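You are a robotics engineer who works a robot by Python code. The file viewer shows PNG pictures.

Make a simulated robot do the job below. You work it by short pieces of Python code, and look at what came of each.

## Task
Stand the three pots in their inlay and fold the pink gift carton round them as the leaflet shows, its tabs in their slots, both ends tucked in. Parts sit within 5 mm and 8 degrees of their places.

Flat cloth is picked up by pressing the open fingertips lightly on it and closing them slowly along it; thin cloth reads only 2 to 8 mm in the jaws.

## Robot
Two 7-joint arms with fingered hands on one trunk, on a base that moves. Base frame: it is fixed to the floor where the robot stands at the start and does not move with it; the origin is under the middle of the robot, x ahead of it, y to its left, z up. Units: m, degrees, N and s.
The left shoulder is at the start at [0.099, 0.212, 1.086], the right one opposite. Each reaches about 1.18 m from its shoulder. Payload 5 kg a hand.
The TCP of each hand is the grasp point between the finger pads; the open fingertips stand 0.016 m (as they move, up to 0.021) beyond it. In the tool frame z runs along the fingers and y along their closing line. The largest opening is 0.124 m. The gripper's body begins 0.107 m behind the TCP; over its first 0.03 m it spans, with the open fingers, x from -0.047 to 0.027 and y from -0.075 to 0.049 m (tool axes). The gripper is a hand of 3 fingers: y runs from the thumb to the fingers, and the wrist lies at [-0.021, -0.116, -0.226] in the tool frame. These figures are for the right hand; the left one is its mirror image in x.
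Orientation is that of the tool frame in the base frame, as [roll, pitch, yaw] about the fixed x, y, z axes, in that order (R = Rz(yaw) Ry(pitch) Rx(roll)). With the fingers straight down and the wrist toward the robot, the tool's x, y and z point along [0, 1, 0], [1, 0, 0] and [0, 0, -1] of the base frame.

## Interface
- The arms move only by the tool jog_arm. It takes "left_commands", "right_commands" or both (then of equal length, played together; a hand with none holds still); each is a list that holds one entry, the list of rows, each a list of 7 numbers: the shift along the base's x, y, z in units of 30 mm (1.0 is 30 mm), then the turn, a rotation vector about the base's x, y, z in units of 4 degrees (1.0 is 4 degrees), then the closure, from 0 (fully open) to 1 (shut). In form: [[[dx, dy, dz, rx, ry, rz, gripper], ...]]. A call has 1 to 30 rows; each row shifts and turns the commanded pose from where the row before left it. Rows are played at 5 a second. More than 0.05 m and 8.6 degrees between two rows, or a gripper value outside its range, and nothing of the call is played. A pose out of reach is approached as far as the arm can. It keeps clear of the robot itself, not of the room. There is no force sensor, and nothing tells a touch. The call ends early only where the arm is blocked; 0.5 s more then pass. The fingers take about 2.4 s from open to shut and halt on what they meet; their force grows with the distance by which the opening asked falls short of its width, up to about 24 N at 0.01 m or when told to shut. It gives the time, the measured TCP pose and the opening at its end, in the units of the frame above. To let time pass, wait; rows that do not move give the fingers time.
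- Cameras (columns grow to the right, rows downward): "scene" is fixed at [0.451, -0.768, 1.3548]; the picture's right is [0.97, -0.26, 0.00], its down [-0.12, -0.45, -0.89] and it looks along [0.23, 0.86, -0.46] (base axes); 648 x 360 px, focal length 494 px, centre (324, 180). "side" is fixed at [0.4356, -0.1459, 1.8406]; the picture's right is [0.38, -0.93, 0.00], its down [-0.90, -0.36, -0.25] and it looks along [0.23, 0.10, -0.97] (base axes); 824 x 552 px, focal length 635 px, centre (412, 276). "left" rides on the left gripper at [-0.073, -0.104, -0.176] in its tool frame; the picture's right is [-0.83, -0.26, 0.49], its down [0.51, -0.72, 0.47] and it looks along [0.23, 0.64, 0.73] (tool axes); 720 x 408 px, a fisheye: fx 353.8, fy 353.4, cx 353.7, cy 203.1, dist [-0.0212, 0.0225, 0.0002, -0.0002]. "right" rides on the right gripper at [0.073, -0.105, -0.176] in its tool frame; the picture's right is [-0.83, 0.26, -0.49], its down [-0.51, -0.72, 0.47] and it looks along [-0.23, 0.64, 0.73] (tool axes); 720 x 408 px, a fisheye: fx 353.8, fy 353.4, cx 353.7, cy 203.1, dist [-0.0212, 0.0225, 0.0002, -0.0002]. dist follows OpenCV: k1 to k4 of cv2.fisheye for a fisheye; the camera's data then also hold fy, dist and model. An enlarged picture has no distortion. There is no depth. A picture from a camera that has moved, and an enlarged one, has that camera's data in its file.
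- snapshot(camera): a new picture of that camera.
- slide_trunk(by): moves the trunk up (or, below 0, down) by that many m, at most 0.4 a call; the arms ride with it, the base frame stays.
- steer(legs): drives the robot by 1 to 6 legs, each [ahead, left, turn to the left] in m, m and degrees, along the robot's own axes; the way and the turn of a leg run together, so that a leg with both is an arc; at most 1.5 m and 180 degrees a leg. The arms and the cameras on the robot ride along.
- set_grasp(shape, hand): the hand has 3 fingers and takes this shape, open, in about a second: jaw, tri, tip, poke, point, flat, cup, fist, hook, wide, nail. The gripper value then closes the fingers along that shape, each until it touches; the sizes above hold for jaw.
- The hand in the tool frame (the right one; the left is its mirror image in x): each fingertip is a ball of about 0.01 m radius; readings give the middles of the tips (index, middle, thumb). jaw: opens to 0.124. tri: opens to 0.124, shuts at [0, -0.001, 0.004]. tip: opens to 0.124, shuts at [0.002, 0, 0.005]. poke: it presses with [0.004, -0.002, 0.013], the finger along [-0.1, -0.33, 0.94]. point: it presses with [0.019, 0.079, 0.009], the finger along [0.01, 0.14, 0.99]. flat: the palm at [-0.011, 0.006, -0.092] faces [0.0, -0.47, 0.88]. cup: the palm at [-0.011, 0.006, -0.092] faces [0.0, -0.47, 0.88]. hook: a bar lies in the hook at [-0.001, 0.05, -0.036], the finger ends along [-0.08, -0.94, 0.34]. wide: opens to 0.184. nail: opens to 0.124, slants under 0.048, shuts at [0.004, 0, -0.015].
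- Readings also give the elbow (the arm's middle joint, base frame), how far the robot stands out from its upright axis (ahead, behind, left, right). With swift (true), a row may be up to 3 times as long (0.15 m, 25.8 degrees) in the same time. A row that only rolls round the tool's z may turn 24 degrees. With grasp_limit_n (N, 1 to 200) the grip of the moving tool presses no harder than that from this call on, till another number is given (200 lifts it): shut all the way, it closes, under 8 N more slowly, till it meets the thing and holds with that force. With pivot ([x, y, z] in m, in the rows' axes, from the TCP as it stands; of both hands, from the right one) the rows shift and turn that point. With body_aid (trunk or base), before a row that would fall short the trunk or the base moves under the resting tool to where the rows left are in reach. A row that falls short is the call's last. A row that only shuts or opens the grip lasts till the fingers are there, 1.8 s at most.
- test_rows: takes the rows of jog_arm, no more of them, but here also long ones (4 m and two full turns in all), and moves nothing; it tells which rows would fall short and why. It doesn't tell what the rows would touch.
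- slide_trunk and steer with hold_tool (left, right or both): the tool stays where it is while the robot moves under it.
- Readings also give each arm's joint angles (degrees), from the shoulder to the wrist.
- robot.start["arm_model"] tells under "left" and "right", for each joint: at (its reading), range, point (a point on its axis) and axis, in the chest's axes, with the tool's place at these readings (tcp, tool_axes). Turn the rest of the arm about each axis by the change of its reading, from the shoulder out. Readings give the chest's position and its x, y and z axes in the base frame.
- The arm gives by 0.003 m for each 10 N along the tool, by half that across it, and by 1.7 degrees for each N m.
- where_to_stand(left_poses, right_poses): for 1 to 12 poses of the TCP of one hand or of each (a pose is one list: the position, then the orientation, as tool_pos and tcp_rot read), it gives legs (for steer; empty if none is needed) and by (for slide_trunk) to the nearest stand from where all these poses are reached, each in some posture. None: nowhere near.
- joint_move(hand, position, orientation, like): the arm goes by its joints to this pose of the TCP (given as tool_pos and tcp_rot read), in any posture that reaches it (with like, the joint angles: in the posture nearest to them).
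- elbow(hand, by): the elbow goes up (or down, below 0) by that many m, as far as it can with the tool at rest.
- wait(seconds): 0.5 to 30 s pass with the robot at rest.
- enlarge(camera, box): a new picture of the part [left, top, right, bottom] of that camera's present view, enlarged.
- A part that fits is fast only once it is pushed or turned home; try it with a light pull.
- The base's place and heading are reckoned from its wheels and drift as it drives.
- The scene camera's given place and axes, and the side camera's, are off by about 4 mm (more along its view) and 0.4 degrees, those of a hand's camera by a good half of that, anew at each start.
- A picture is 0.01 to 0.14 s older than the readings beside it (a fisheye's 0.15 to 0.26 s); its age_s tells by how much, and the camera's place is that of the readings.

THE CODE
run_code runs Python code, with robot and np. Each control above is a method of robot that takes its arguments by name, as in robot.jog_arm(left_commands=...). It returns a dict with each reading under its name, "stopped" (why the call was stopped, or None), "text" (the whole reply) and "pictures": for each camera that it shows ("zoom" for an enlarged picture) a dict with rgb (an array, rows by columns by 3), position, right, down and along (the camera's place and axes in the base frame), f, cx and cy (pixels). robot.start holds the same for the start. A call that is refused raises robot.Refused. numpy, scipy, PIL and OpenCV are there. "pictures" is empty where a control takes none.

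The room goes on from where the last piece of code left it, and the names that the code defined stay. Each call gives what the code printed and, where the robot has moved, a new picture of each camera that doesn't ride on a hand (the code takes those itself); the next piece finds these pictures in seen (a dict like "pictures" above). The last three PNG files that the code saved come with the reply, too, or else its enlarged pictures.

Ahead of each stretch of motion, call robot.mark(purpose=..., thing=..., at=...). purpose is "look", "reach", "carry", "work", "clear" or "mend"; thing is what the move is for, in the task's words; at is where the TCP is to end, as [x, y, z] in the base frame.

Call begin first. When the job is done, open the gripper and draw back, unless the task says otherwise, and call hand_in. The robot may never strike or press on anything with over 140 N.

Request:
begin()

```text
The code runs in /workdir/runs/start0.
t: 0.0
left_tool_pos: [0.7474, 0.1923, 1.0732]
left_tcp_rot: [-179.9, 0.1, 90.0]
left_finger_gap: 0.1236
left_shape: jaw
left_fingertips: [[-0.0094, 0.0708, 0.0039], [0.0157, 0.0709, 0.0046], [0.0003, -0.0721, 0.0023]]
left_joint angles: [105.9, 36.2, -33.2, 112.3, 51.9, -115.2, 44.4]
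left_elbow: [0.4803, 0.4802, 0.9764]
right_tool_pos: [0.5479, -0.3624, 1.1482]
right_tcp_rot: [-180.0, 0.0, 90.1]
right_finger_gap: 0.1236
right_shape: jaw
right_fingertips: [[0.009, 0.0708, 0.0033], [-0.0158, 0.0721, 0.0055], [0.0, -0.0724, 0.0021]]
right_joint angles: [46.6, 110.0, 21.4, 127.5, 100.5, -74.1, 44.3]
right_elbow: [0.0993, -0.6572, 1.2619]
trunk travel left (down, up): [-0.275, 0.288]
robot x, y, heading: [-0.0016, -0.0012, 0.1]
stands out: [0.842, 0.297, 0.573, 0.751]
chest position: [0.0829, -0.0009, 1.0973]
chest axes: [[0.8074, 0.0, -0.59], [0.0, 1.0, 0.0], [0.59, 0.0, 0.8074]]
at 0 s; pictures: scene, side
```

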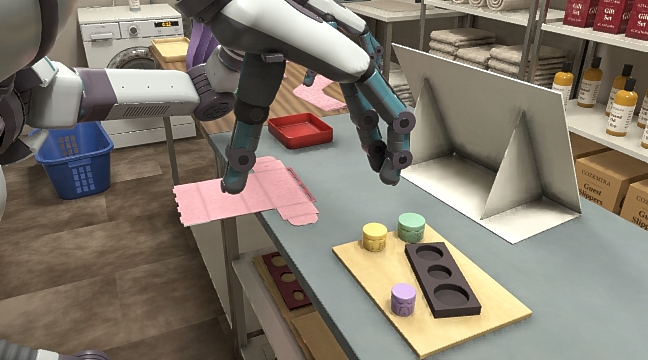

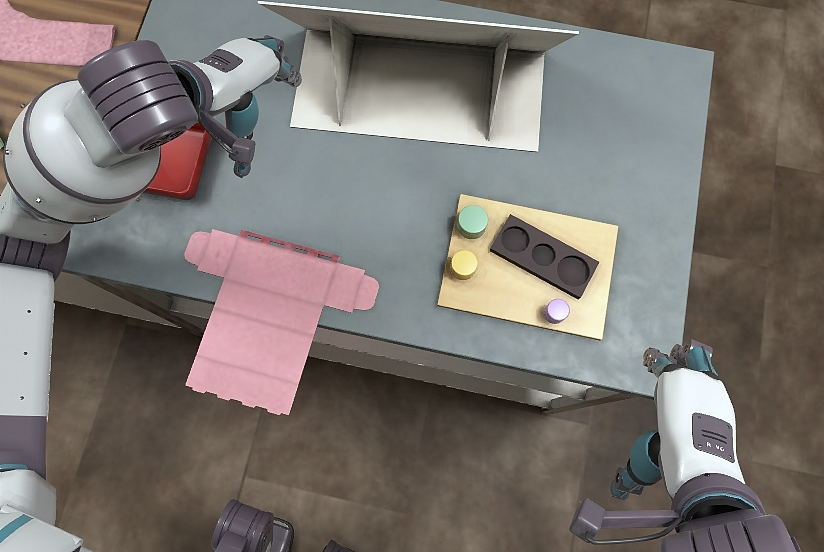

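```python
from PIL import Image
import cv2, json
print({k:(v if k not in('pictures','arm_model','text') else '..') for k,v in robot.start.items()})
print(robot.start['text'])
print(json.dumps(robot.start['arm_model'],default=str))
def save(p,name):
    Image.fromarray(p['rgb']).save(name)
for c in ['left','right']:
    r=robot.snapshot(camera=c); print(r['text']); p=r['pictures'][c]; save(p,f'{c}.png')
    print({k:v for k,v in p.items() if k!='rgb'})
r=robot.enlarge(camera='side',box=[170,210,400,430]); p=r['pictures']['zoom']; save(p,'z1.png'); print({k:v for k,v in p.items() if k!='rgb'},p['rgb'].shape)
```

```text
{'stopped': None, 'text': '..', 't': 0.0, 'left_tool_pos': [0.7474, 0.1923, 1.0732], 'left_tcp_rot': [-179.9, 0.1, 90.0], 'left_finger_gap': 0.1236, 'left_shape': 'jaw', 'left_fingertips': [[-0.0094, 0.0708, 0.0039], [0.0157, 0.0709, 0.0046], [0.0003, -0.0721, 0.0023]], 'left_joint angles': [105.9, 36.2, -33.2, 112.3, 51.9, -115.2, 44.4], 'left_elbow': [0.4803, 0.4802, 0.9764], 'right_tool_pos': [0.5479, -0.3624, 1.1482], 'right_tcp_rot': [-180.0, 0.0, 90.1], 'right_finger_gap': 0.1236, 'right_shape': 'jaw', 'right_fingertips': [[0.009, 0.0708, 0.0033], [-0.0158, 0.0721, 0.0055], [0.0, -0.0724, 0.0021]], 'right_joint angles': [46.6, 110.0, 21.4, 127.5, 100.5, -74.1, 44.3], 'right_elbow': [0.0993, -0.6572, 1.2619], 'trunk travel left (down, up)': [-0.275, 0.288], 'robot x, y, heading': [-0.0016, -0.0012, 0.1], 'stands out': [0.842, 0.297, 0.573, 0.751], 'chest position': [0.0829, -0.0009, 1.0973], 'chest axes': [[0.8074, 0.0, -0.59], [0.0, 1.0, 0.0], [0.59, 0.0, 0.8074]], 'pictures': '..', 'arm_model': '..'}
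t: 0.0
left_tool_pos: [0.7474, 0.1923, 1.0732]
left_tcp_rot: [-179.9, 0.1, 90.0]
left_finger_gap: 0.1236
left_shape: jaw
left_fingertips: [[-0.0094, 0.0708, 0.0039], [0.0157, 0.0709, 0.0046], [0.0003, -0.0721, 0.0023]]
left_joint angles: [105.9, 36.2, -33.2, 112.3, 51.9, -115.2, 44.4]
left_elbow: [0.4803, 0.4802, 0.9764]
right_tool_pos: [0.5479, -0.3624, 1.1482]
right_tcp_rot: [-180.0, 0.0, 90.1]
right_finger_gap: 0.1236
right_shape: jaw
right_fingertips: [[0.009, 0.0708, 0.0033], [-0.0158, 0.0721, 0.0055], [0.0, -0.0724, 0.0021]]
right_joint angles: [46.6, 110.0, 21.4, 127.5, 100.5, -74.1, 44.3]
right_elbow: [0.0993, -0.6572, 1.2619]
trunk travel left (down, up): [-0.275, 0.288]
robot x, y, heading: [-0.0016, -0.0012, 0.1]
stands out: [0.842, 0.297, 0.573, 0.751]
chest position: [0.0829, -0.0009, 1.0973]
chest axes: [[0.8074, 0.0, -0.59], [0.0, 1.0, 0.0], [0.59, 0.0, 0.8074]]
{"left": {"at": [105.91, 36.22, -33.17, 112.31, 51.86, -115.17, 44.36], "range": [[-66.0, 170.0], [-23.0, 147.0], [-147.0, 147.0], [2.0, 144.0], [-164.0, 164.0], [-115.0, 115.0], [-172.0, 172.0]], "point": [[0.02, 0.1279, 0.0], [0.02, 0.2117, 0.0], [0.1313, 0.2965, 0.0317], [0.3941, 0.4785, 0.1379], [0.39, 0.4027, 0.2624], [0.3242, 0.2128, 0.4854], [0.3768, 0.2128, 0.4695]], "axis": [[0.0, -1.0, 0.0], [-0.2741, 0.0, 0.9617], [-0.7759, -0.5909, -0.2212], [0.6256, -0.6753, -0.3906], [0.2191, 0.6327, -0.7428], [-0.2025, -0.7152, -0.669], [-0.957, -0.0002, 0.29]], "slides": [false, false, false, false, false, false, false], "tcp": [0.5507, 0.1915, 0.3716], "tool_axes": [[-0.0003, 1.0, -0.0002], [0.8075, 0.0003, 0.5898], [0.5898, 0.0, -0.8075]]}, "right": {"at": [46.65, 110.02, 21.36, 127.53, 100.54, -74.14, 44.28], "range": [[-66.0, 170.0], [-23.0, 147.0], [-147.0, 147.0], [2.0, 144.0], [-164.0, 164.0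], [-115.0, 115.0], [-172.0, 172.0]], "point": [[0.02, -0.128, 0.0], [0.02, -0.2117, 0.0], [-0.0157, -0.3466, 0.0337], [-0.0851, -0.6568, 0.1452], [-0.0184, -0.5859, 0.2538], [0.1201, -0.3843, 0.428], [0.1727, -0.3844, 0.4121]], "axis": [[0.0, -1.0, 0.0], [-0.6865, 0.0, -0.7271], [-0.2489, -0.9396, 0.235], [-0.8863, 0.3188, 0.3359], [0.4613, 0.6713, 0.5801], [0.2019, -0.7161, 0.6681], [0.9571, -0.0004, -0.2897]], "slides": [false, false, false, false, false, false, false], "tcp": [0.3467, -0.3631, 0.3143], "tool_axes": [[0.0004, 1.0, 0.0002], [0.8074, -0.0005, 0.59], [0.59, -0.0001, -0.8074]]}}
taken
{'position': array([0.6423, 0.12  , 1.248 ]), 'right': array([-0.2618, -0.8299, -0.4927]), 'down': array([-0.7219,  0.5072, -0.4708]), 'along': array([ 0.6406,  0.2325, -0.7318]), 'f': 353.8, 'cx': 353.7, 'cy': 203.1, 'fy': 353.4, 'dist': array([-0.0212,  0.0225,  0.0002, -0.0002]), 'model': 'fisheye', 'age_s': 0.187}
taken
{'position': array([ 0.4437, -0.2903,  1.3236]), 'right': array([ 0.2621, -0.8303,  0.4918]), 'down': array([-0.7216, -0.507 , -0.4714]), 'along': array([ 0.6407, -0.2313, -0.7321]), 'f': 353.8, 'cx': 353.7, 'cy': 203.1, 'fy': 353.4, 'dist': array([-0.0212,  0.0225,  0.0002, -0.0002]), 'model': 'fisheye', 'age_s': 0.17}
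{'position': array([ 0.4356, -0.1459,  1.8406]), 'right': array([ 0.3763, -0.9265,  0.    ]), 'down': array([-0.8964, -0.364 , -0.2529]), 'along': array([ 0.2344,  0.0952, -0.9675]), 'f': 1593.4, 'cx': 730.7, 'cy': 165.6, 'age_s': 0.093} (552, 824, 3)
at 0 s; pictures: left.png, right.png, z1.png
```

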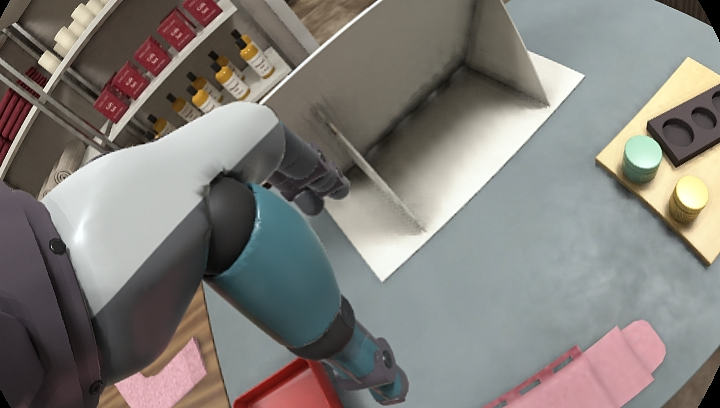

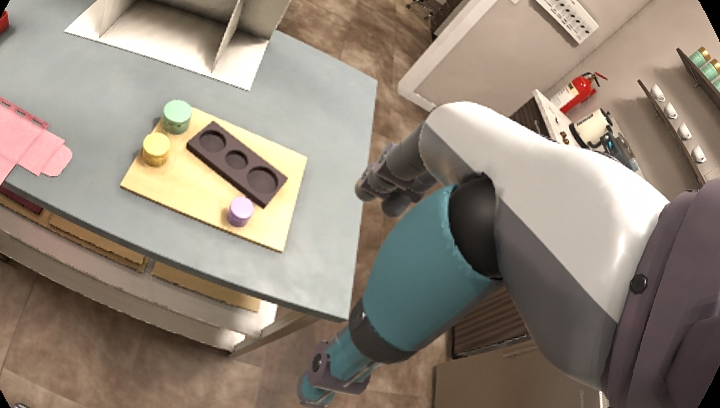

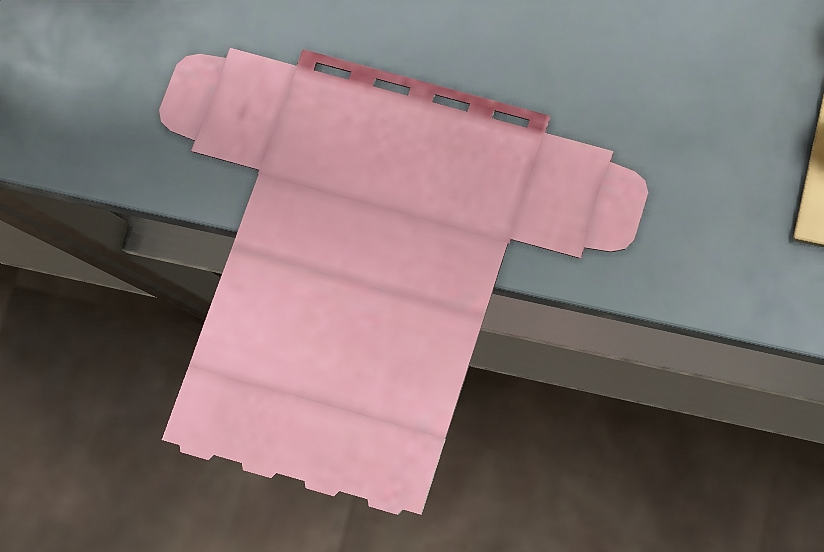

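```python
def zoom(cam,box,name):
    r=robot.enlarge(camera=cam,box=box); p=r['pictures']['zoom']; save(p,name); return p
za=zoom('side',[240,0,600,170],'z1.png')
zb=zoom('side',[425,185,635,345],'z2.png')
zc=zoom('scene',[160,140,340,240],'z3.png')
```

```text
at 0 s; pictures: z1.png, z2.png, z3.png
```

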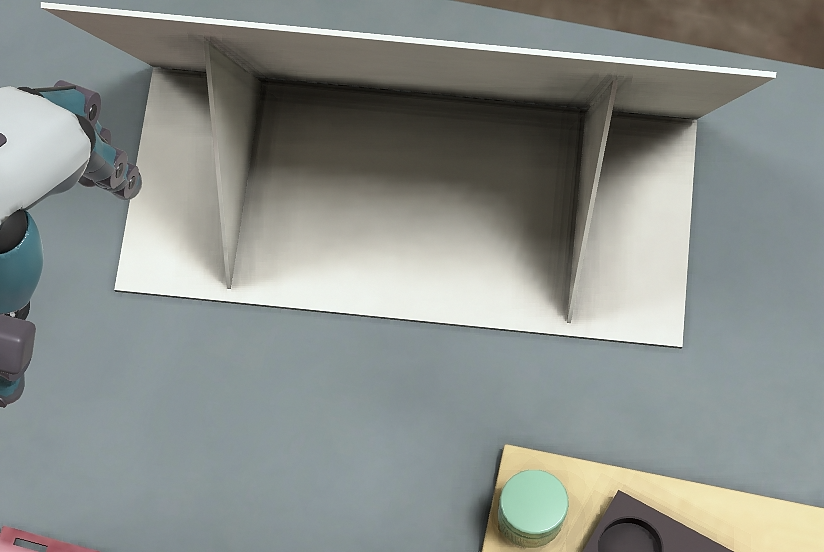

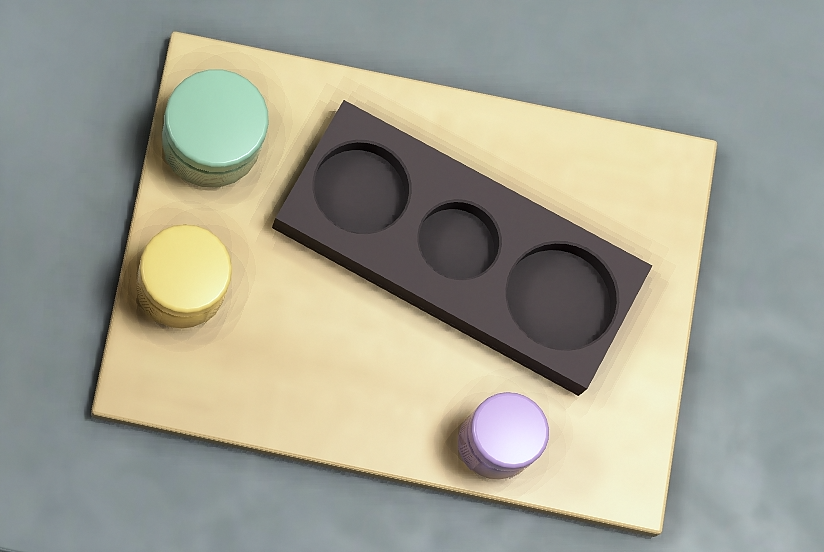

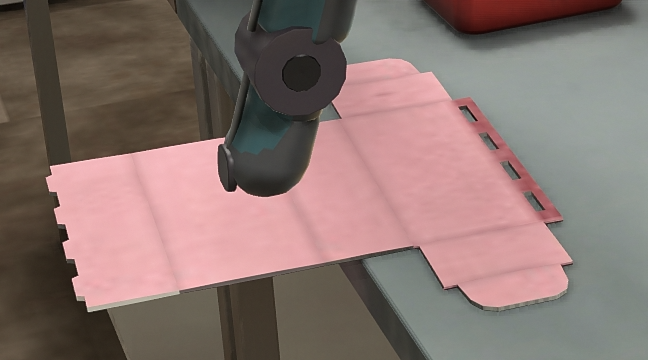

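```python
zd=zoom('scene',[320,200,540,360],'z1.png')
ze=zoom('scene',[370,30,600,250],'z2.png')
zf=zoom('scene',[220,230,360,360],'z3.png')
```

```text
at 0 s; pictures: z1.png, z2.png, z3.png
```

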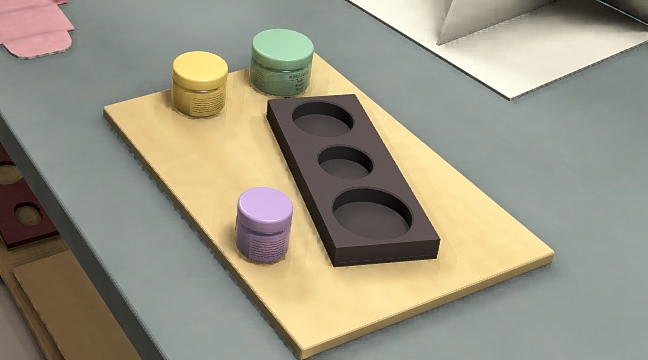

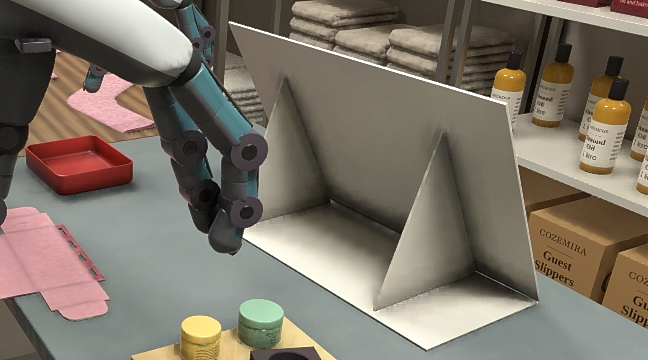

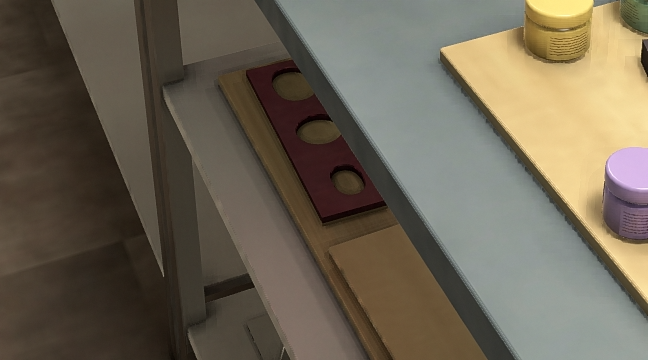

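```python
from scipy.spatial.transform import Rotation as Rot
def ray(p,u,v):
    x=(u-p['cx'])/p['f']; y=(v-p['cy'])/p.get('fy',p['f'])
    if p.get('model')=='fisheye':
        K=np.array([[p['f'],0,p['cx']],[0,p['fy'],p['cy']],[0,0,1]])
        xy=cv2.fisheye.undistortPoints(np.array([[[u,v]]],float),K,np.array(p['dist'],float))[0,0]; x,y=xy
    d=np.array(p['right'])*x+np.array(p['down'])*y+np.array(p['along'])
    return np.array(p['position'],float),d/np.linalg.norm(d)
def onz(p,u,v,z):
    o,d=ray(p,u,v); return o+d*(z-o[2])/d[2]
def tri(*obs):
    A=np.zeros((3,3));b=np.zeros(3);rs=[]
    for p,u,v in obs:
        o,d=ray(p,u,v); M=np.eye(3)-np.outer(d,d); A+=M;b+=M@o;rs.append((o,M))
    X=np.linalg.solve(A,b)
    return X,[round(float(np.linalg.norm(M@(X-o)))*1000,1) for o,M in rs]
def proj(p,X):
    X=np.atleast_2d(np.array(X,float))-np.array(p['position'])
    c=np.stack([X@p['right'],X@p['down'],X@p['along']],1)
    if p.get('model')=='fisheye':
        r=np.hypot(c[:,0],c[:,1]); th=np.arctan2(r,c[:,2]); k=p['dist']
        td=th*(1+k[0]*th**2+k[1]*th**4+k[2]*th**6+k[3]*th**8)
        return np.stack([p['f']*td*c[:,0]/r+p['cx'],p['fy']*td*c[:,1]/r+p['cy']],1)
    return np.stack([p['f']*c[:,0]/c[:,2]+p['cx'],p['f']*c[:,1]/c[:,2]+p['cy']],1)
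np.set_printoptions(precision=4,suppress=True,linewidth=150)
zk=zoom('side',[170,210,400,430],'z1.png')
print('board',tri((zb,93,413),(zd,104,107)),tri((zb,661,531),(zd,302,348)),tri((zb,716,142),(zd,554,252)))
print('inlay',tri((zb,273,226),(zd,267,100)),tri((zb,344,100),(zd,356,95)),tri((zb,652,266),(zd,440,239)),tri((zb,586,388),(zd,334,248)))
print('stand top',tri((za,41,4),(ze,229,22)),tri((za,776,74),(ze,506,103)))
print('stand base',tri((za,683,347),(ze,428,349)),tri((za,697,121),(ze,539,301)))
print('carton',tri((zk,162,439),(zc,50,167)),tri((zk,422,514),(zc,88,307)),tri((zk,550,116),(zc,563,220)),tri((zk,303,50),(zc,470,97)),tri((zk,510,240),(zc,419,246)),tri((zk,613,151),(zc,573,262)),tri((zk,581,257),(zc,444,288)))
print('pots',tri((zb,216,117),(zd,282,44)),tri((zb,185,267),(zd,200,67)),tri((zb,510,429),(zd,265,204)))
```

```text
board (array([ 0.6425, -0.1044,  0.8654]), [1.3, 1.3]) (array([ 0.6874, -0.3597,  0.8668]), [1.6, 1.6]) (array([ 0.8736, -0.3275,  0.8656]), [1.1, 1.1])
inlay (array([ 0.7525, -0.1495,  0.8822]), [0.1, 0.1]) (array([ 0.8213, -0.1585,  0.8809]), [1.2, 1.2]) (array([ 0.7979, -0.3152,  0.883 ]), [1.2, 1.2]) (array([ 0.7321, -0.3053,  0.8825]), [1.7, 1.7])
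stand top (array([0.8782, 0.2551, 1.1197]), [2.5, 2.5]) (array([ 0.9917, -0.1524,  1.1233]), [1.8, 1.8])
stand base (array([ 0.9528, -0.1647,  0.8595]), [1.0, 1.0]) (array([ 1.1354, -0.1123,  0.8596]), [1.1, 1.1])
carton (array([0.3814, 0.2078, 0.8566]), [1.9, 1.9]) (array([0.4009, 0.0412, 0.8592]), [1.6, 1.6]) (array([0.6592, 0.0714, 0.8558]), [1.8, 1.8]) (array([0.6397, 0.2383, 0.8559]), [1.7, 1.7]) (array([0.5754, 0.0616, 0.8571]), [1.2, 1.2]) (array([0.6528, 0.0244, 0.8569]), [1.7, 1.7]) (array([0.5814, 0.0158, 0.8573]), [2.0, 2.0])
pots (array([ 0.7834, -0.1071,  0.9005]), [1.7, 1.7]) (array([ 0.7123, -0.1194,  0.8992]), [1.6, 1.6]) (array([ 0.6967, -0.2773,  0.9015]), [1.3, 1.3])
at 0 s; pictures: z1.png
```

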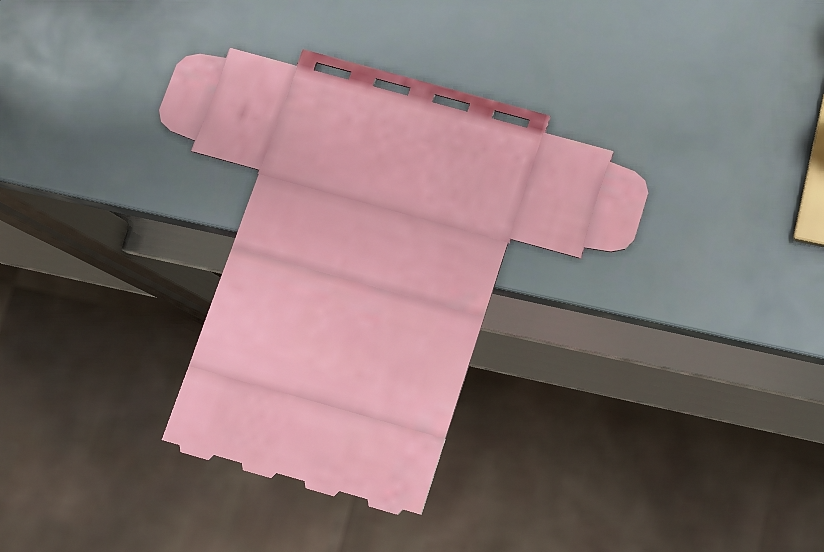

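```python
from scipy.interpolate import PchipInterpolator
from scipy.spatial.transform import Slerp
last=dict(robot.start)
def Rof(rpy): return Rot.from_euler('xyz',rpy,degrees=True)
cmd={h:dict(p=np.array(last[h+'_tool_pos']),R=Rof(last[h+'_tcp_rot']),g=0.0) for h in('left','right')}
R0=Rof([180,0,90])
def Rz(a): return Rot.from_euler('z',a,degrees=True)
def Ry(a): return Rot.from_euler('y',a,degrees=True)
def Rx(a): return Rot.from_euler('x',a,degrees=True)
def path(h,wps,step=0.03,ang=6.0,n=None,ease=True,start=None):
    """wps: list of (p,R,g); None keeps. returns list of poses (p,R,g), smooth through the waypoints"""
    c=start or cmd[h]; P=[np.array(c['p'],float)];Rs=[c['R']];G=[c['g']]
    for w in wps:
        w=list(w)+[None]*(3-len(w))
        P.append(P[-1] if w[0] is None else np.array(w[0],float)); Rs.append(Rs[-1] if w[1] is None else w[1]); G.append(G[-1] if w[2] is None else w[2])
    d=[max(np.linalg.norm(P[i+1]-P[i])/step,np.degrees((Rs[i+1]*Rs[i].inv()).magnitude())/ang,1e-3) for i in range(len(P)-1)]
    s=np.r_[0,np.cumsum(d)]
    fp=PchipInterpolator(s,np.array(P),axis=0); fr=Slerp(s,Rot.concatenate(Rs))
    if n is None: n=max(1,int(np.ceil(s[-1]+(1.5 if ease and s[-1]>2 else 0))))
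    if ease and n>=4:
        w=np.ones(n); w[0]=0.55; w[-1]=0.35; w[-2]=0.75
    else: w=np.ones(n)
    t=np.clip(np.cumsum(w)/w.sum()*s[-1],0,s[-1])
    return [(fp(x),fr(x),float(np.interp(x,s,G))) for x in t]
def torows(h,poses):
    p=cmd[h]['p'];R=cmd[h]['R'];rows=[]
    for q,S,g in poses:
        rows.append([float(x) for x in list((q-p)/0.03)+list(np.degrees((S*R.inv()).as_rotvec())/4)+[min(1,max(0,g))]]); p,R=q,S
    return rows
def status(r=None):
    r=r or last
    for h in('left','right'):
        e=np.array(r[h+'_tool_pos'])-cmd[h]['p']; er=np.degrees((Rof(r[h+'_tcp_rot'])*cmd[h]['R'].inv()).as_rotvec())
        print(h,r[h+'_tool_pos'],r[h+'_tcp_rot'],'gap',r[h+'_finger_gap'],'err mm',np.round(e*1000,1),'deg',np.round(er,1),'q',r[h+'_joint angles'])
    print('t',r['t'],'stopped',r['stopped'])
def play(left=None,right=None,quiet=False,**kw):
    global last
    seq={h:list(s) for h,s in(('left',left),('right',right)) if s}
    N=max(len(s) for s in seq.values())
    for h in seq: seq[h]+= [seq[h][-1]]*(N-len(seq[h]))
    for i in range(0,N,30):
        a={h+'_commands':[torows(h,s[i:i+30])] for h,s in seq.items()}
        r=robot.jog_arm(**a,**kw); last=r
        for h,s in seq.items():
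            q,S,g=s[i:i+30][-1]; cmd[h]=dict(p=np.array(q),R=S,g=g)
        if r['stopped']:
            print('STOPPED',r['text']); break
    if not quiet: status(r)
    return r
def test(left=None,right=None,**kw):
    seq={h:list(s) for h,s in(('left',left),('right',right)) if s}
    N=max(len(s) for s in seq.values())
    for h in seq:
        seq[h]+= [seq[h][-1]]*(N-len(seq[h]))
        if N>30: seq[h]=[seq[h][int(round(i))] for i in np.linspace(0,N-1,30)]
    r=robot.test_rows(**{h+'_commands':[torows(h,s)] for h,s in seq.items()},**kw); print(r['text']); return r
CAM={'left':dict(p=np.array([-0.073,-0.104,-0.176]),right=[-0.83,-0.26,0.49],down=[0.51,-0.72,0.47],along=[0.23,0.64,0.73]),
     'right':dict(p=np.array([0.073,-0.105,-0.176]),right=[-0.83,0.26,-0.49],down=[-0.51,-0.72,0.47],along=[-0.23,0.64,0.73])}
def vcam(h,p,R):
    c=CAM[h]; return dict(position=np.array(p)+R.apply(c['p']),right=R.apply(c['right']),down=R.apply(c['down']),along=R.apply(c['along']),f=353.8,fy=353.4,cx=353.7,cy=203.1,dist=[-0.0212,0.0225,0.0002,-0.0002],model='fisheye')
leaf=np.array([[0.878,0.255,1.12],[0.992,-0.152,1.123],[1.135,-0.112,0.86],[1.021,0.295,0.86]])
nrm=np.cross(leaf[1]-leaf[0],leaf[3]-leaf[0]); nrm/=np.linalg.norm(nrm); nrm*=np.sign(nrm[2]); print(nrm)
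for p,R in [([1.02,0.25,1.25],R0),([1.04,0.22,1.24],R0),([1.03,0.2,1.25],Ry(10)*R0),([1.0,0.22,1.25],Rz(-15)*Ry(10)*R0),([1.06,0.22,1.22],R0)]:
    v=vcam('left',p,R); print(p,v['position'],(v['position']-leaf[0])@nrm,proj(v,leaf).round().tolist())
    test(left=path('left',[([0.78,0.2,1.19],),(p,R)]))
```

```text
[0.8352 0.2376 0.4959]
[1.02, 0.25, 1.25] [0.916 0.177 1.426] 0.16495965088752923 [[472.0, 465.0], [749.0, 124.0], [620.0, 181.0], [449.0, 361.0]]
every row is in reach
left fingertips at the last pose, as now bent (base frame): [[1.09, 0.24, 1.246], [1.09, 0.265, 1.245], [0.947, 0.249, 1.248]]
[1.04, 0.22, 1.24] [0.936 0.147 1.416] 0.1695768589427661 [[442.0, 500.0], [752.0, 145.0], [615.0, 195.0], [435.0, 379.0]]
every row is in reach
left fingertips at the last pose, as now bent (base frame): [[1.11, 0.21, 1.236], [1.11, 0.235, 1.235], [0.967, 0.219, 1.238]]
[1.03, 0.2, 1.25] [0.9581 0.127  1.4414] 0.19590788164138934 [[421.0, 463.0], [715.0, 141.0], [582.0, 165.0], [410.0, 342.0]]
left hand would fall short: row 14, 15 (row 14: the arm is stretched; short by 0.009 m and 0.0 degrees; the last pose is in reach with the trunk moved by 0.15 m; with body_aid the robot looks for a place from which the rows are in reach)
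left fingertips at the last pose, as now bent (base frame): [[1.099, 0.19, 1.234], [1.098, 0.215, 1.233], [0.958, 0.199, 1.261]]
[1.0, 0.22, 1.25] [0.9117 0.1681 1.4414] 0.16687756616536836 [[465.0, 421.0], [642.0, 55.0], [535.0, 127.0], [416.0, 333.0]]
left hand would fall short: row 14 (row 14: the arm is stretched; short by 0.005 m and 0.0 degrees; the last pose is in reach with the trunk moved by 0.05 m; with body_aid the robot looks for a place from which the rows are in reach)
left fingertips at the last pose, as now bent (base frame): [[1.064, 0.193, 1.234], [1.07, 0.217, 1.233], [0.931, 0.238, 1.26]]
[1.06, 0.22, 1.22] [0.956 0.147 1.396] 0.1763628083089975 [[443.0, 529.0], [774.0, 147.0], [624.0, 197.0], [436.0, 390.0]]
every row is in reach
left fingertips at the last pose, as now bent (base frame): [[1.13, 0.21, 1.216], [1.13, 0.235, 1.215], [0.987, 0.219, 1.218]]
at 0 s; pictures: scene, side
```

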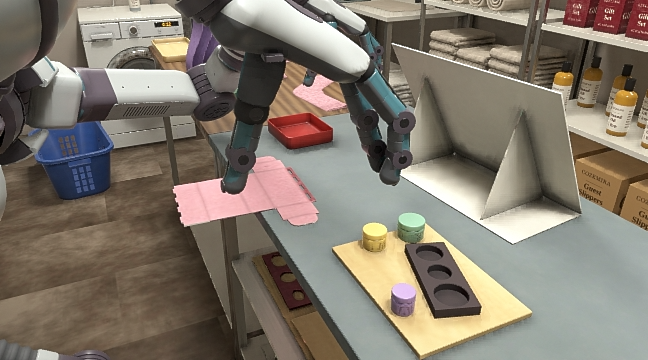

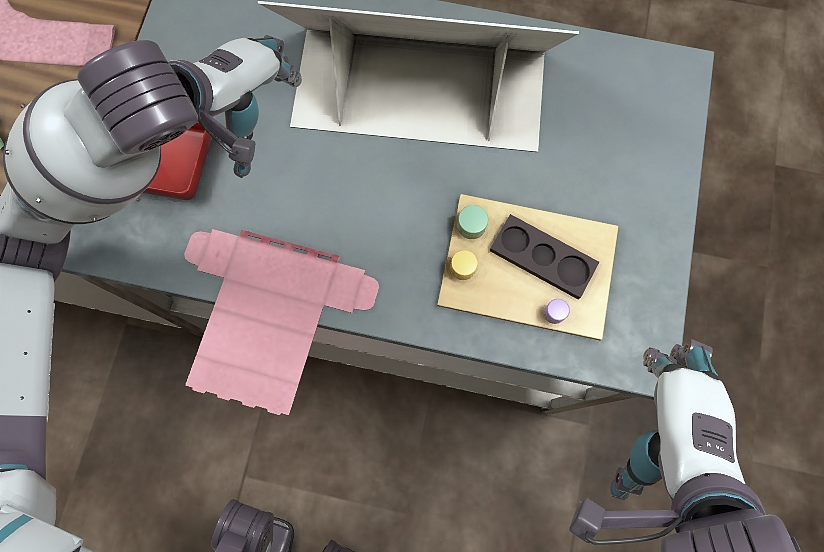

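```python
from scipy.optimize import least_squares, minimize
AM=robot.start['arm_model']
def chest(r=None):
    r=r or last; return np.array(r['chest position']),np.array(r['chest axes']).T
def fk(h,q,r=None,pts=False):
    m=AM[h]; R=np.eye(3); t=np.zeros(3); J=[]
    for i in range(7):
        a=np.array(m['axis'][i]); a=a/np.linalg.norm(a); p=np.array(m['point'][i])
        J.append(R@p+t)
        Ri=Rot.from_rotvec(a*np.radians(q[i]-m['at'][i])).as_matrix()
        t=t+R@(p-Ri@p); R=R@Ri
    c,C=chest(r)
    P=c+C@(R@np.array(m['tcp'])+t); O=C@R@np.array(m['tool_axes']).T
    if pts: return P,Rot.from_matrix(O),np.array([c+C@j for j in J])
    return P,Rot.from_matrix(O)
for h in('left','right'):
    P,O,J=fk(h,last[h+'_joint angles'],pts=True); print(P,O.as_euler('xyz',degrees=True),J)
def ik(h,p,R,q0=None,r=None,margin=2):
    q0=np.array(q0 if q0 is not None else last[h+'_joint angles'],float); rg=np.array(AM[h]['range'],float)
    lo,hi=rg[:,0]+margin,rg[:,1]-margin; q0=np.clip(q0,lo+1e-3,hi-1e-3)
    def f(q):
        P,O=fk(h,q,r); return np.r_[(P-p)*1000,np.degrees((O*R.inv()).as_rotvec())*3,(q-q0)*0.003]
    s=least_squares(f,q0,bounds=(lo,hi)); return s.x,np.linalg.norm(s.fun[:3]),np.linalg.norm(s.fun[3:6])/3
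sh=np.array([0.099,0.212,1.086])
def cost(x):
    p=x[:3]; R=Rot.from_rotvec(x[3:])*R0; v=vcam('left',p,R); uv=proj(v,leaf)
    w=p+R.apply([0.021,-0.116,-0.226])
    c=-((v['position']-leaf[0])@nrm)/np.linalg.norm(v['position']-leaf.mean(0))+0.15*np.linalg.norm(x[3:])**2
    c+=100*max(0,np.linalg.norm(w-sh)-0.915)+100*max(0,1.21-p[2])
    c+=0.02*(np.maximum(0,400-uv[:,0]).sum()+np.maximum(0,uv[:,0]-690).sum()+np.maximum(0,20-uv[:,1]).sum()+np.maximum(0,uv[:,1]-390).sum())
    return c
best=None
rng=np.random.default_rng(0)
for k in range(8):
    s=minimize(cost,np.r_[1.0,0.22,1.25,0,0.2,-0.2]+rng.normal(0,[.03,.05,.03,.2,.2,.3]),method='Nelder-Mead',options=dict(maxiter=1500))
    R=Rot.from_rotvec(s.x[3:])*R0; v=vcam('left',s.x[:3],R)
    print(round(s.fun,3),s.x[:3],np.degrees(s.x[3:]).round(),v['position'],proj(v,leaf).round().tolist(),ik('left',s.x[:3],R))
```

```text
[0.7466 0.1903 1.072 ] [-179.9061    0.0042   90.014 ] [[0.099  0.127  1.0855]
 [0.099  0.2108 1.0855]
 [0.2076 0.2956 1.0454]
 [0.4825 0.4774 0.976 ]
 [0.5527 0.4016 1.0789]
 [0.6312 0.2116 1.2977]
 [0.6642 0.2116 1.2538]]
[ 0.5487 -0.364   1.1466] [179.9474  -0.0335  89.9593] [[ 0.099  -0.1289  1.0855]
 [ 0.099  -0.2126  1.0855]
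 [ 0.0902 -0.3475  1.1337]
 [ 0.1    -0.6578  1.2646]
 [ 0.218  -0.5869  1.313 ]
 [ 0.4326 -0.3854  1.372 ]
 [ 0.4657 -0.3854  1.3282]]
-0.342 [0.9803 0.2617 1.2848] [ 1.  8. -4.] [0.8966 0.1936 1.4731] [[478.0, 389.0], [690.0, 86.0], [580.0, 137.0], [439.0, 311.0]] (array([146.4794,  12.4969, -41.9054,  23.5921,  45.5949, -98.5607,   0.184 ]), np.float64(0.0011777029055271898), np.float64(0.0005583718367586119))
-0.361 [1.0087 0.3247 1.2141] [-10.   5. -11.] [0.9103 0.3045 1.4066] [[547.0, 390.0], [690.0, 77.0], [571.0, 152.0], [438.0, 335.0]] (array([139.9213,  18.8704, -34.251 ,  23.3816,  52.853 , -92.1732,  -7.7687]), np.float64(0.0012135966862664277), np.float64(0.0005786819607114179))
-0.359 [0.9901 0.3055 1.2624] [-8.  6. -6.] [0.9006 0.2676 1.4565] [[505.0, 390.0], [690.0, 103.0], [574.0, 158.0], [433.0, 324.0]] (array([143.9331,  16.8845, -37.1193,  23.4684,  49.7745, -95.8367,  -1.5729]), np.float64(0.0011896907579713304), np.float64(0.0005659013681926687))
-0.275 [0.978  0.2161 1.3304] [15.  4. -6.] [0.877  0.111  1.4912] [[497.0, 390.0], [690.0, 57.0], [602.0, 116.0], [484.0, 309.0]] (array([150.0678,   7.1758, -47.95  ,  23.6504,  40.2761, -97.4438,  -4.0084]), np.float64(0.001198708920390575), np.float64(0.000569773337627109))
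-0.359 [0.9958 0.3157 1.252 ] [-9.  5. -8.] [0.9016 0.2845 1.4451] [[520.0, 390.0], [690.0, 99.0], [574.0, 159.0], [436.0, 330.0]] (array([142.9185,  17.8395, -36.0005,  23.4517,  50.8765, -94.4452,  -3.6873]), np.float64(0.0011979972558719264), np.float64(0.0005704462866119447))
-0.353 [0.993  0.3122 1.2659] [-6.  5. -8.] [0.8963 0.273  1.4562] [[522.0, 386.0], [690.0, 92.0], [578.0, 154.0], [445.0, 327.0]] (array([144.1337,  17.1646, -37.1905,  23.4352,  49.8045, -94.7149,  -4.4846]), np.float64(0.0012063285708448959), np.float64(0.0005743101501081469))
-0.292 [0.9338 0.376  1.4211] [-18.  -4.   4.] [0.8203 0.3516 1.6045] [[501.0, 390.0], [672.0, 228.0], [581.0, 254.0], [444.0, 357.0]] (array([154.0167,  22.051 , -34.2256,  23.3448,  49.7829, -96.089 ,   7.3936]), np.float64(0.0011980452997368662), np.float64(0.0005703753962947765))
-0.285 [0.879  0.2286 1.3494] [-4. 22. 26.] [0.8868 0.1481 1.5509] [[400.0, 270.0], [690.0, 150.0], [594.0, 121.0], [409.0, 195.0]] (array([ 160.2524,   13.0619,  -88.366 ,   23.9452,   85.432 , -113.    ,   33.8988]), np.float64(0.0007433780196093341), np.float64(0.0006940519322634465))
at 0 s; pictures: none, as the robot has not moved
```

```python
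Rl=Rot.from_rotvec(np.radians([-10,5,-11]))*R0
pl=[1.008,0.32,1.22]
mid=Rot.from_rotvec(np.radians([-3,1.5,-3]))*R0
s=path('left',[([0.80,0.225,1.18],mid),(pl,Rl)])
test(left=s)
robot.mark(purpose='look',thing='leaflet',at=pl)
play(left=s)
r=robot.snapshot(camera='left'); pL=r['pictures']['left']; save(pL,'left.png')
```

```text
every row is in reach
left fingertips at the last pose, as now bent (base frame): [[1.075, 0.296, 1.213], [1.079, 0.32, 1.207], [0.937, 0.333, 1.223]]
left [1.0108, 0.3189, 1.2202] [-176.0, 10.1, 79.3] gap 0.1236 err mm [ 2.8 -1.1  0.2] deg [ 0.3 -0.1 -0. ] q [143.7, 19.2, -51.7, 19.6, 68.6, -88.9, -7.5]
right [0.5478, -0.3625, 1.1482] [-180.0, 0.0, 90.1] gap 0.1236 err mm [-0.1 -0.1  0. ] deg [0. 0. 0.] q [46.6, 110.0, 21.3, 127.6, 100.5, -74.1, 44.3]
t 3.9 stopped None
at 4 s; pictures: scene, side, left.png
```

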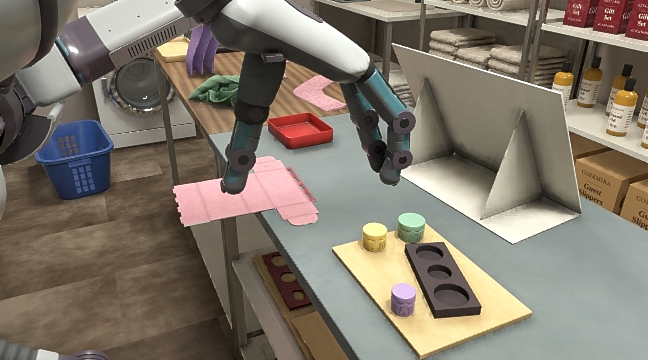

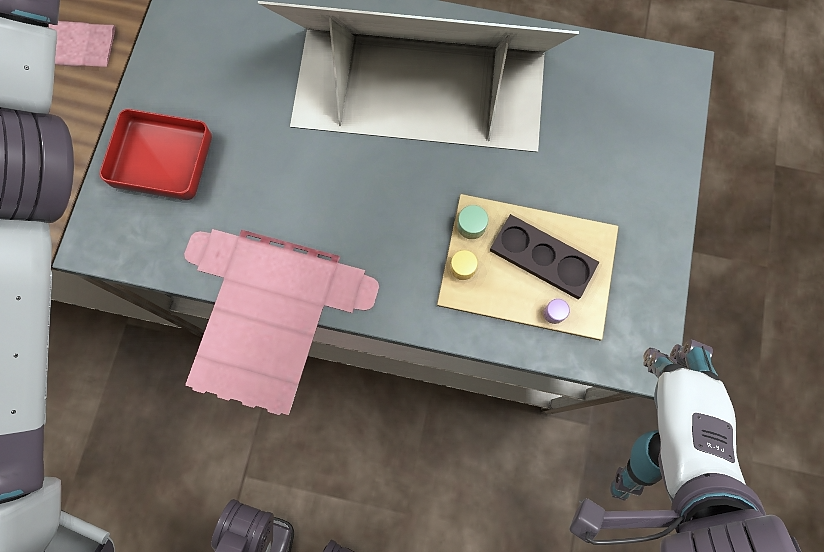

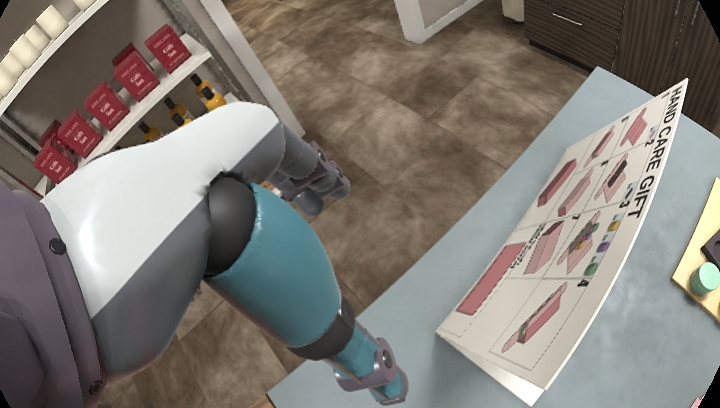

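```python
tiles=[]
for (x,y) in [(580,70),(600,120),(530,120),(570,170),(500,170),(540,220),(470,220),(510,270),(440,270),(470,320),(600,95),(555,145),(530,195),(500,245),(480,295)]:
    r=robot.enlarge(camera='left',box=[x,y,x+120,y+68]); tiles.append(r['pictures']['zoom'])
print({k:v for k,v in tiles[0].items() if k!='rgb'},tiles[0]['rgb'].shape)
def rectify(ts,o,ex,ey,W,H,res):
    xs,ys=np.meshgrid(np.arange(int(W/res))*res,np.arange(int(H/res))*res)
    X=o+xs.reshape(-1,1)*ex+ys.reshape(-1,1)*ey
    acc=np.zeros(xs.shape+(3,));ws=np.zeros(xs.shape)
    for t in ts:
        uv=proj(t,X).astype(np.float32).reshape(xs.shape+(2,)); h,w=t['rgb'].shape[:2]
        wt=np.clip(np.minimum(np.minimum(uv[...,0],w-1-uv[...,0]),np.minimum(uv[...,1],h-1-uv[...,1])),0,None)**3*(t['f']/1000)**4
        im=cv2.remap(t['rgb'],uv[...,0],uv[...,1],cv2.INTER_CUBIC); acc+=im*wt[...,None]; ws+=wt
    return (acc/np.maximum(ws,1e-9)[...,None]).clip(0,255).astype(np.uint8)
ex=leaf[0]-leaf[1]; W=np.linalg.norm(ex); ex/=W; ey=leaf[2]-leaf[1]; ey-=ex*(ey@ex); H=np.linalg.norm(ey); ey/=H
im=rectify(tiles+[pL],leaf[1]-0.02*ex-0.02*ey,ex,ey,W+0.04,H+0.04,0.0003)
Image.fromarray(im).save('leaf.png')
```

```text
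{'position': array([0.9126, 0.2976, 1.4119]), 'right': array([-0.4565, -0.8314, -0.3169]), 'down': array([-0.661 ,  0.5553, -0.5048]), 'along': array([ 0.5957, -0.021 , -0.8029]), 'f': 848.6, 'cx': -644.7, 'cy': 715.3, 'age_s': 0.202} (720, 720, 3)
at 4 s; pictures: leaf.png
```

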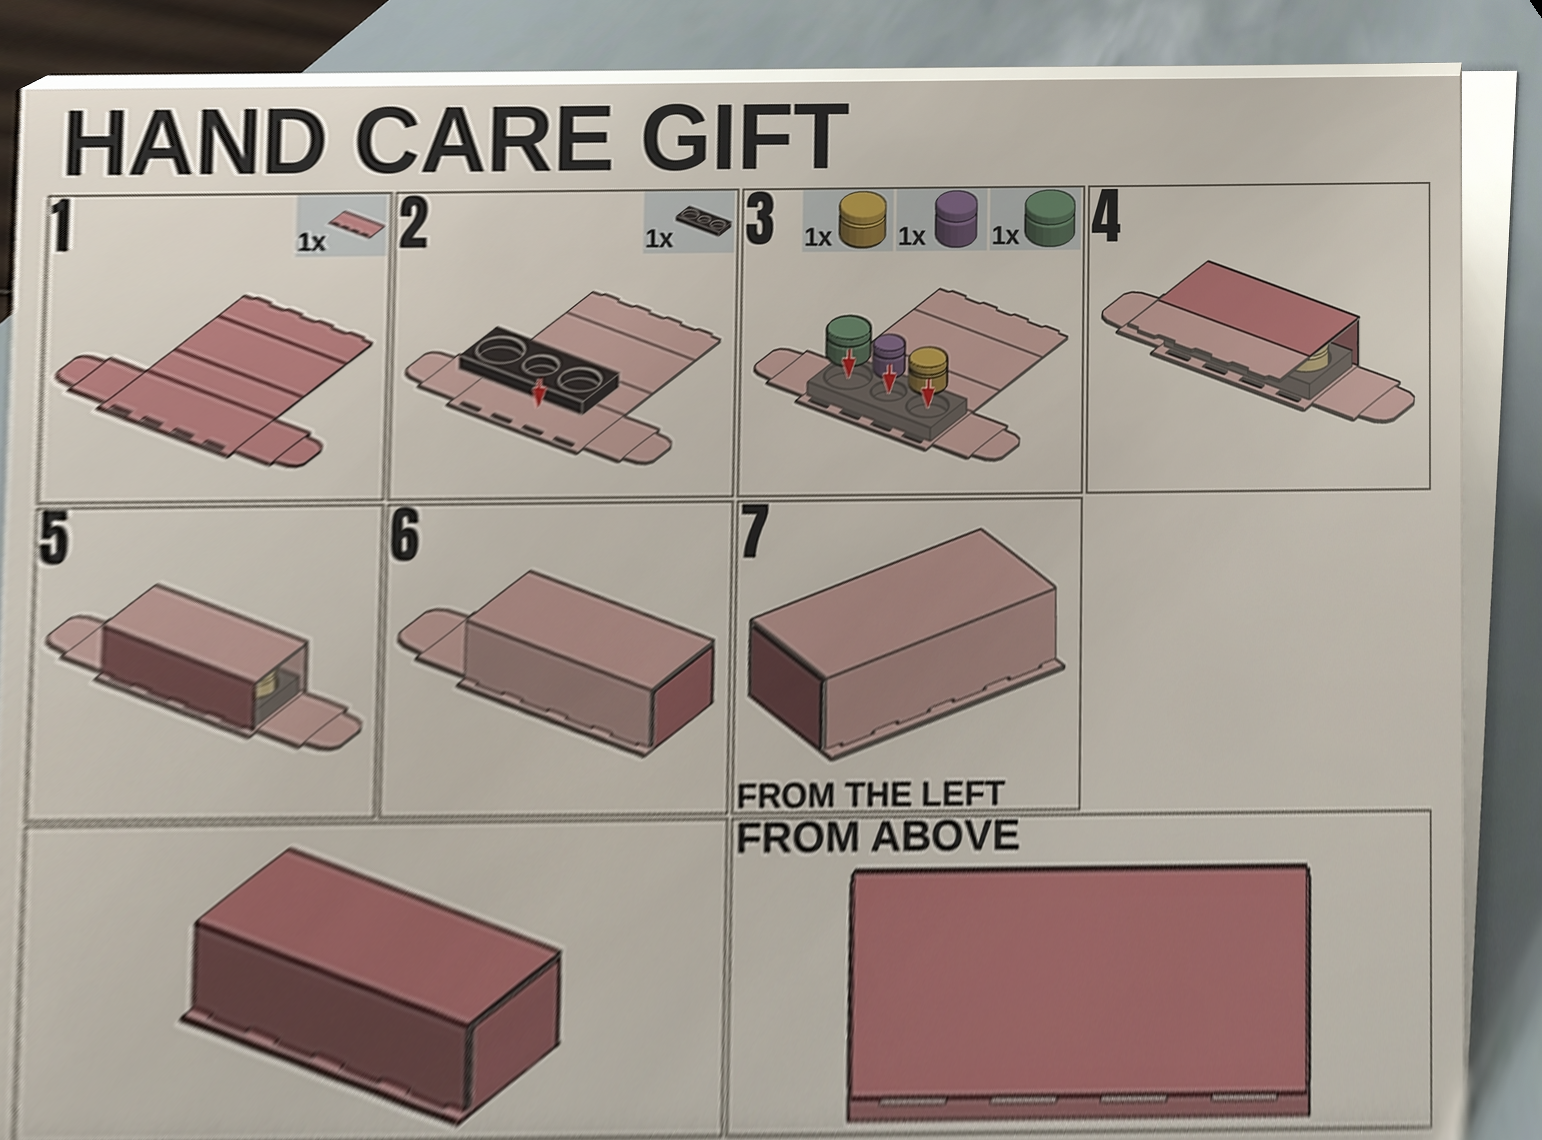

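```python
def leafpart(u0,v0,u1,v1,res=0.00012):
    o=leaf[1]-0.02*ex-0.02*ey+ex*u0*0.0003+ey*v0*0.0003; Wd=(u1-u0)*0.0003; Hd=(v1-v0)*0.0003
    ts=[]
    for a in np.linspace(0.12,0.88,4):
        for b in (0.25,0.75):
            c=proj(pL,o+ex*Wd*a+ey*Hd*b)[0]
            ts.append(robot.enlarge(camera='left',box=[int(c[0]-26),int(c[1]-26),int(min(720,c[0]+26)),int(min(408,c[1]+26))])['pictures']['zoom'])
    return rectify(ts+tiles,o,ex,ey,Wd,Hd,res)
Image.fromarray(leafpart(390,190,1085,500,0.00014)).save('l1.png')
Image.fromarray(leafpart(1085,230,1435,450,0.00008)).save('l2.png')
Image.fromarray(leafpart(30,510,740,800,0.00014)).save('l3.png')
```

```text
at 4 s; pictures: l1.png, l2.png, l3.png
```

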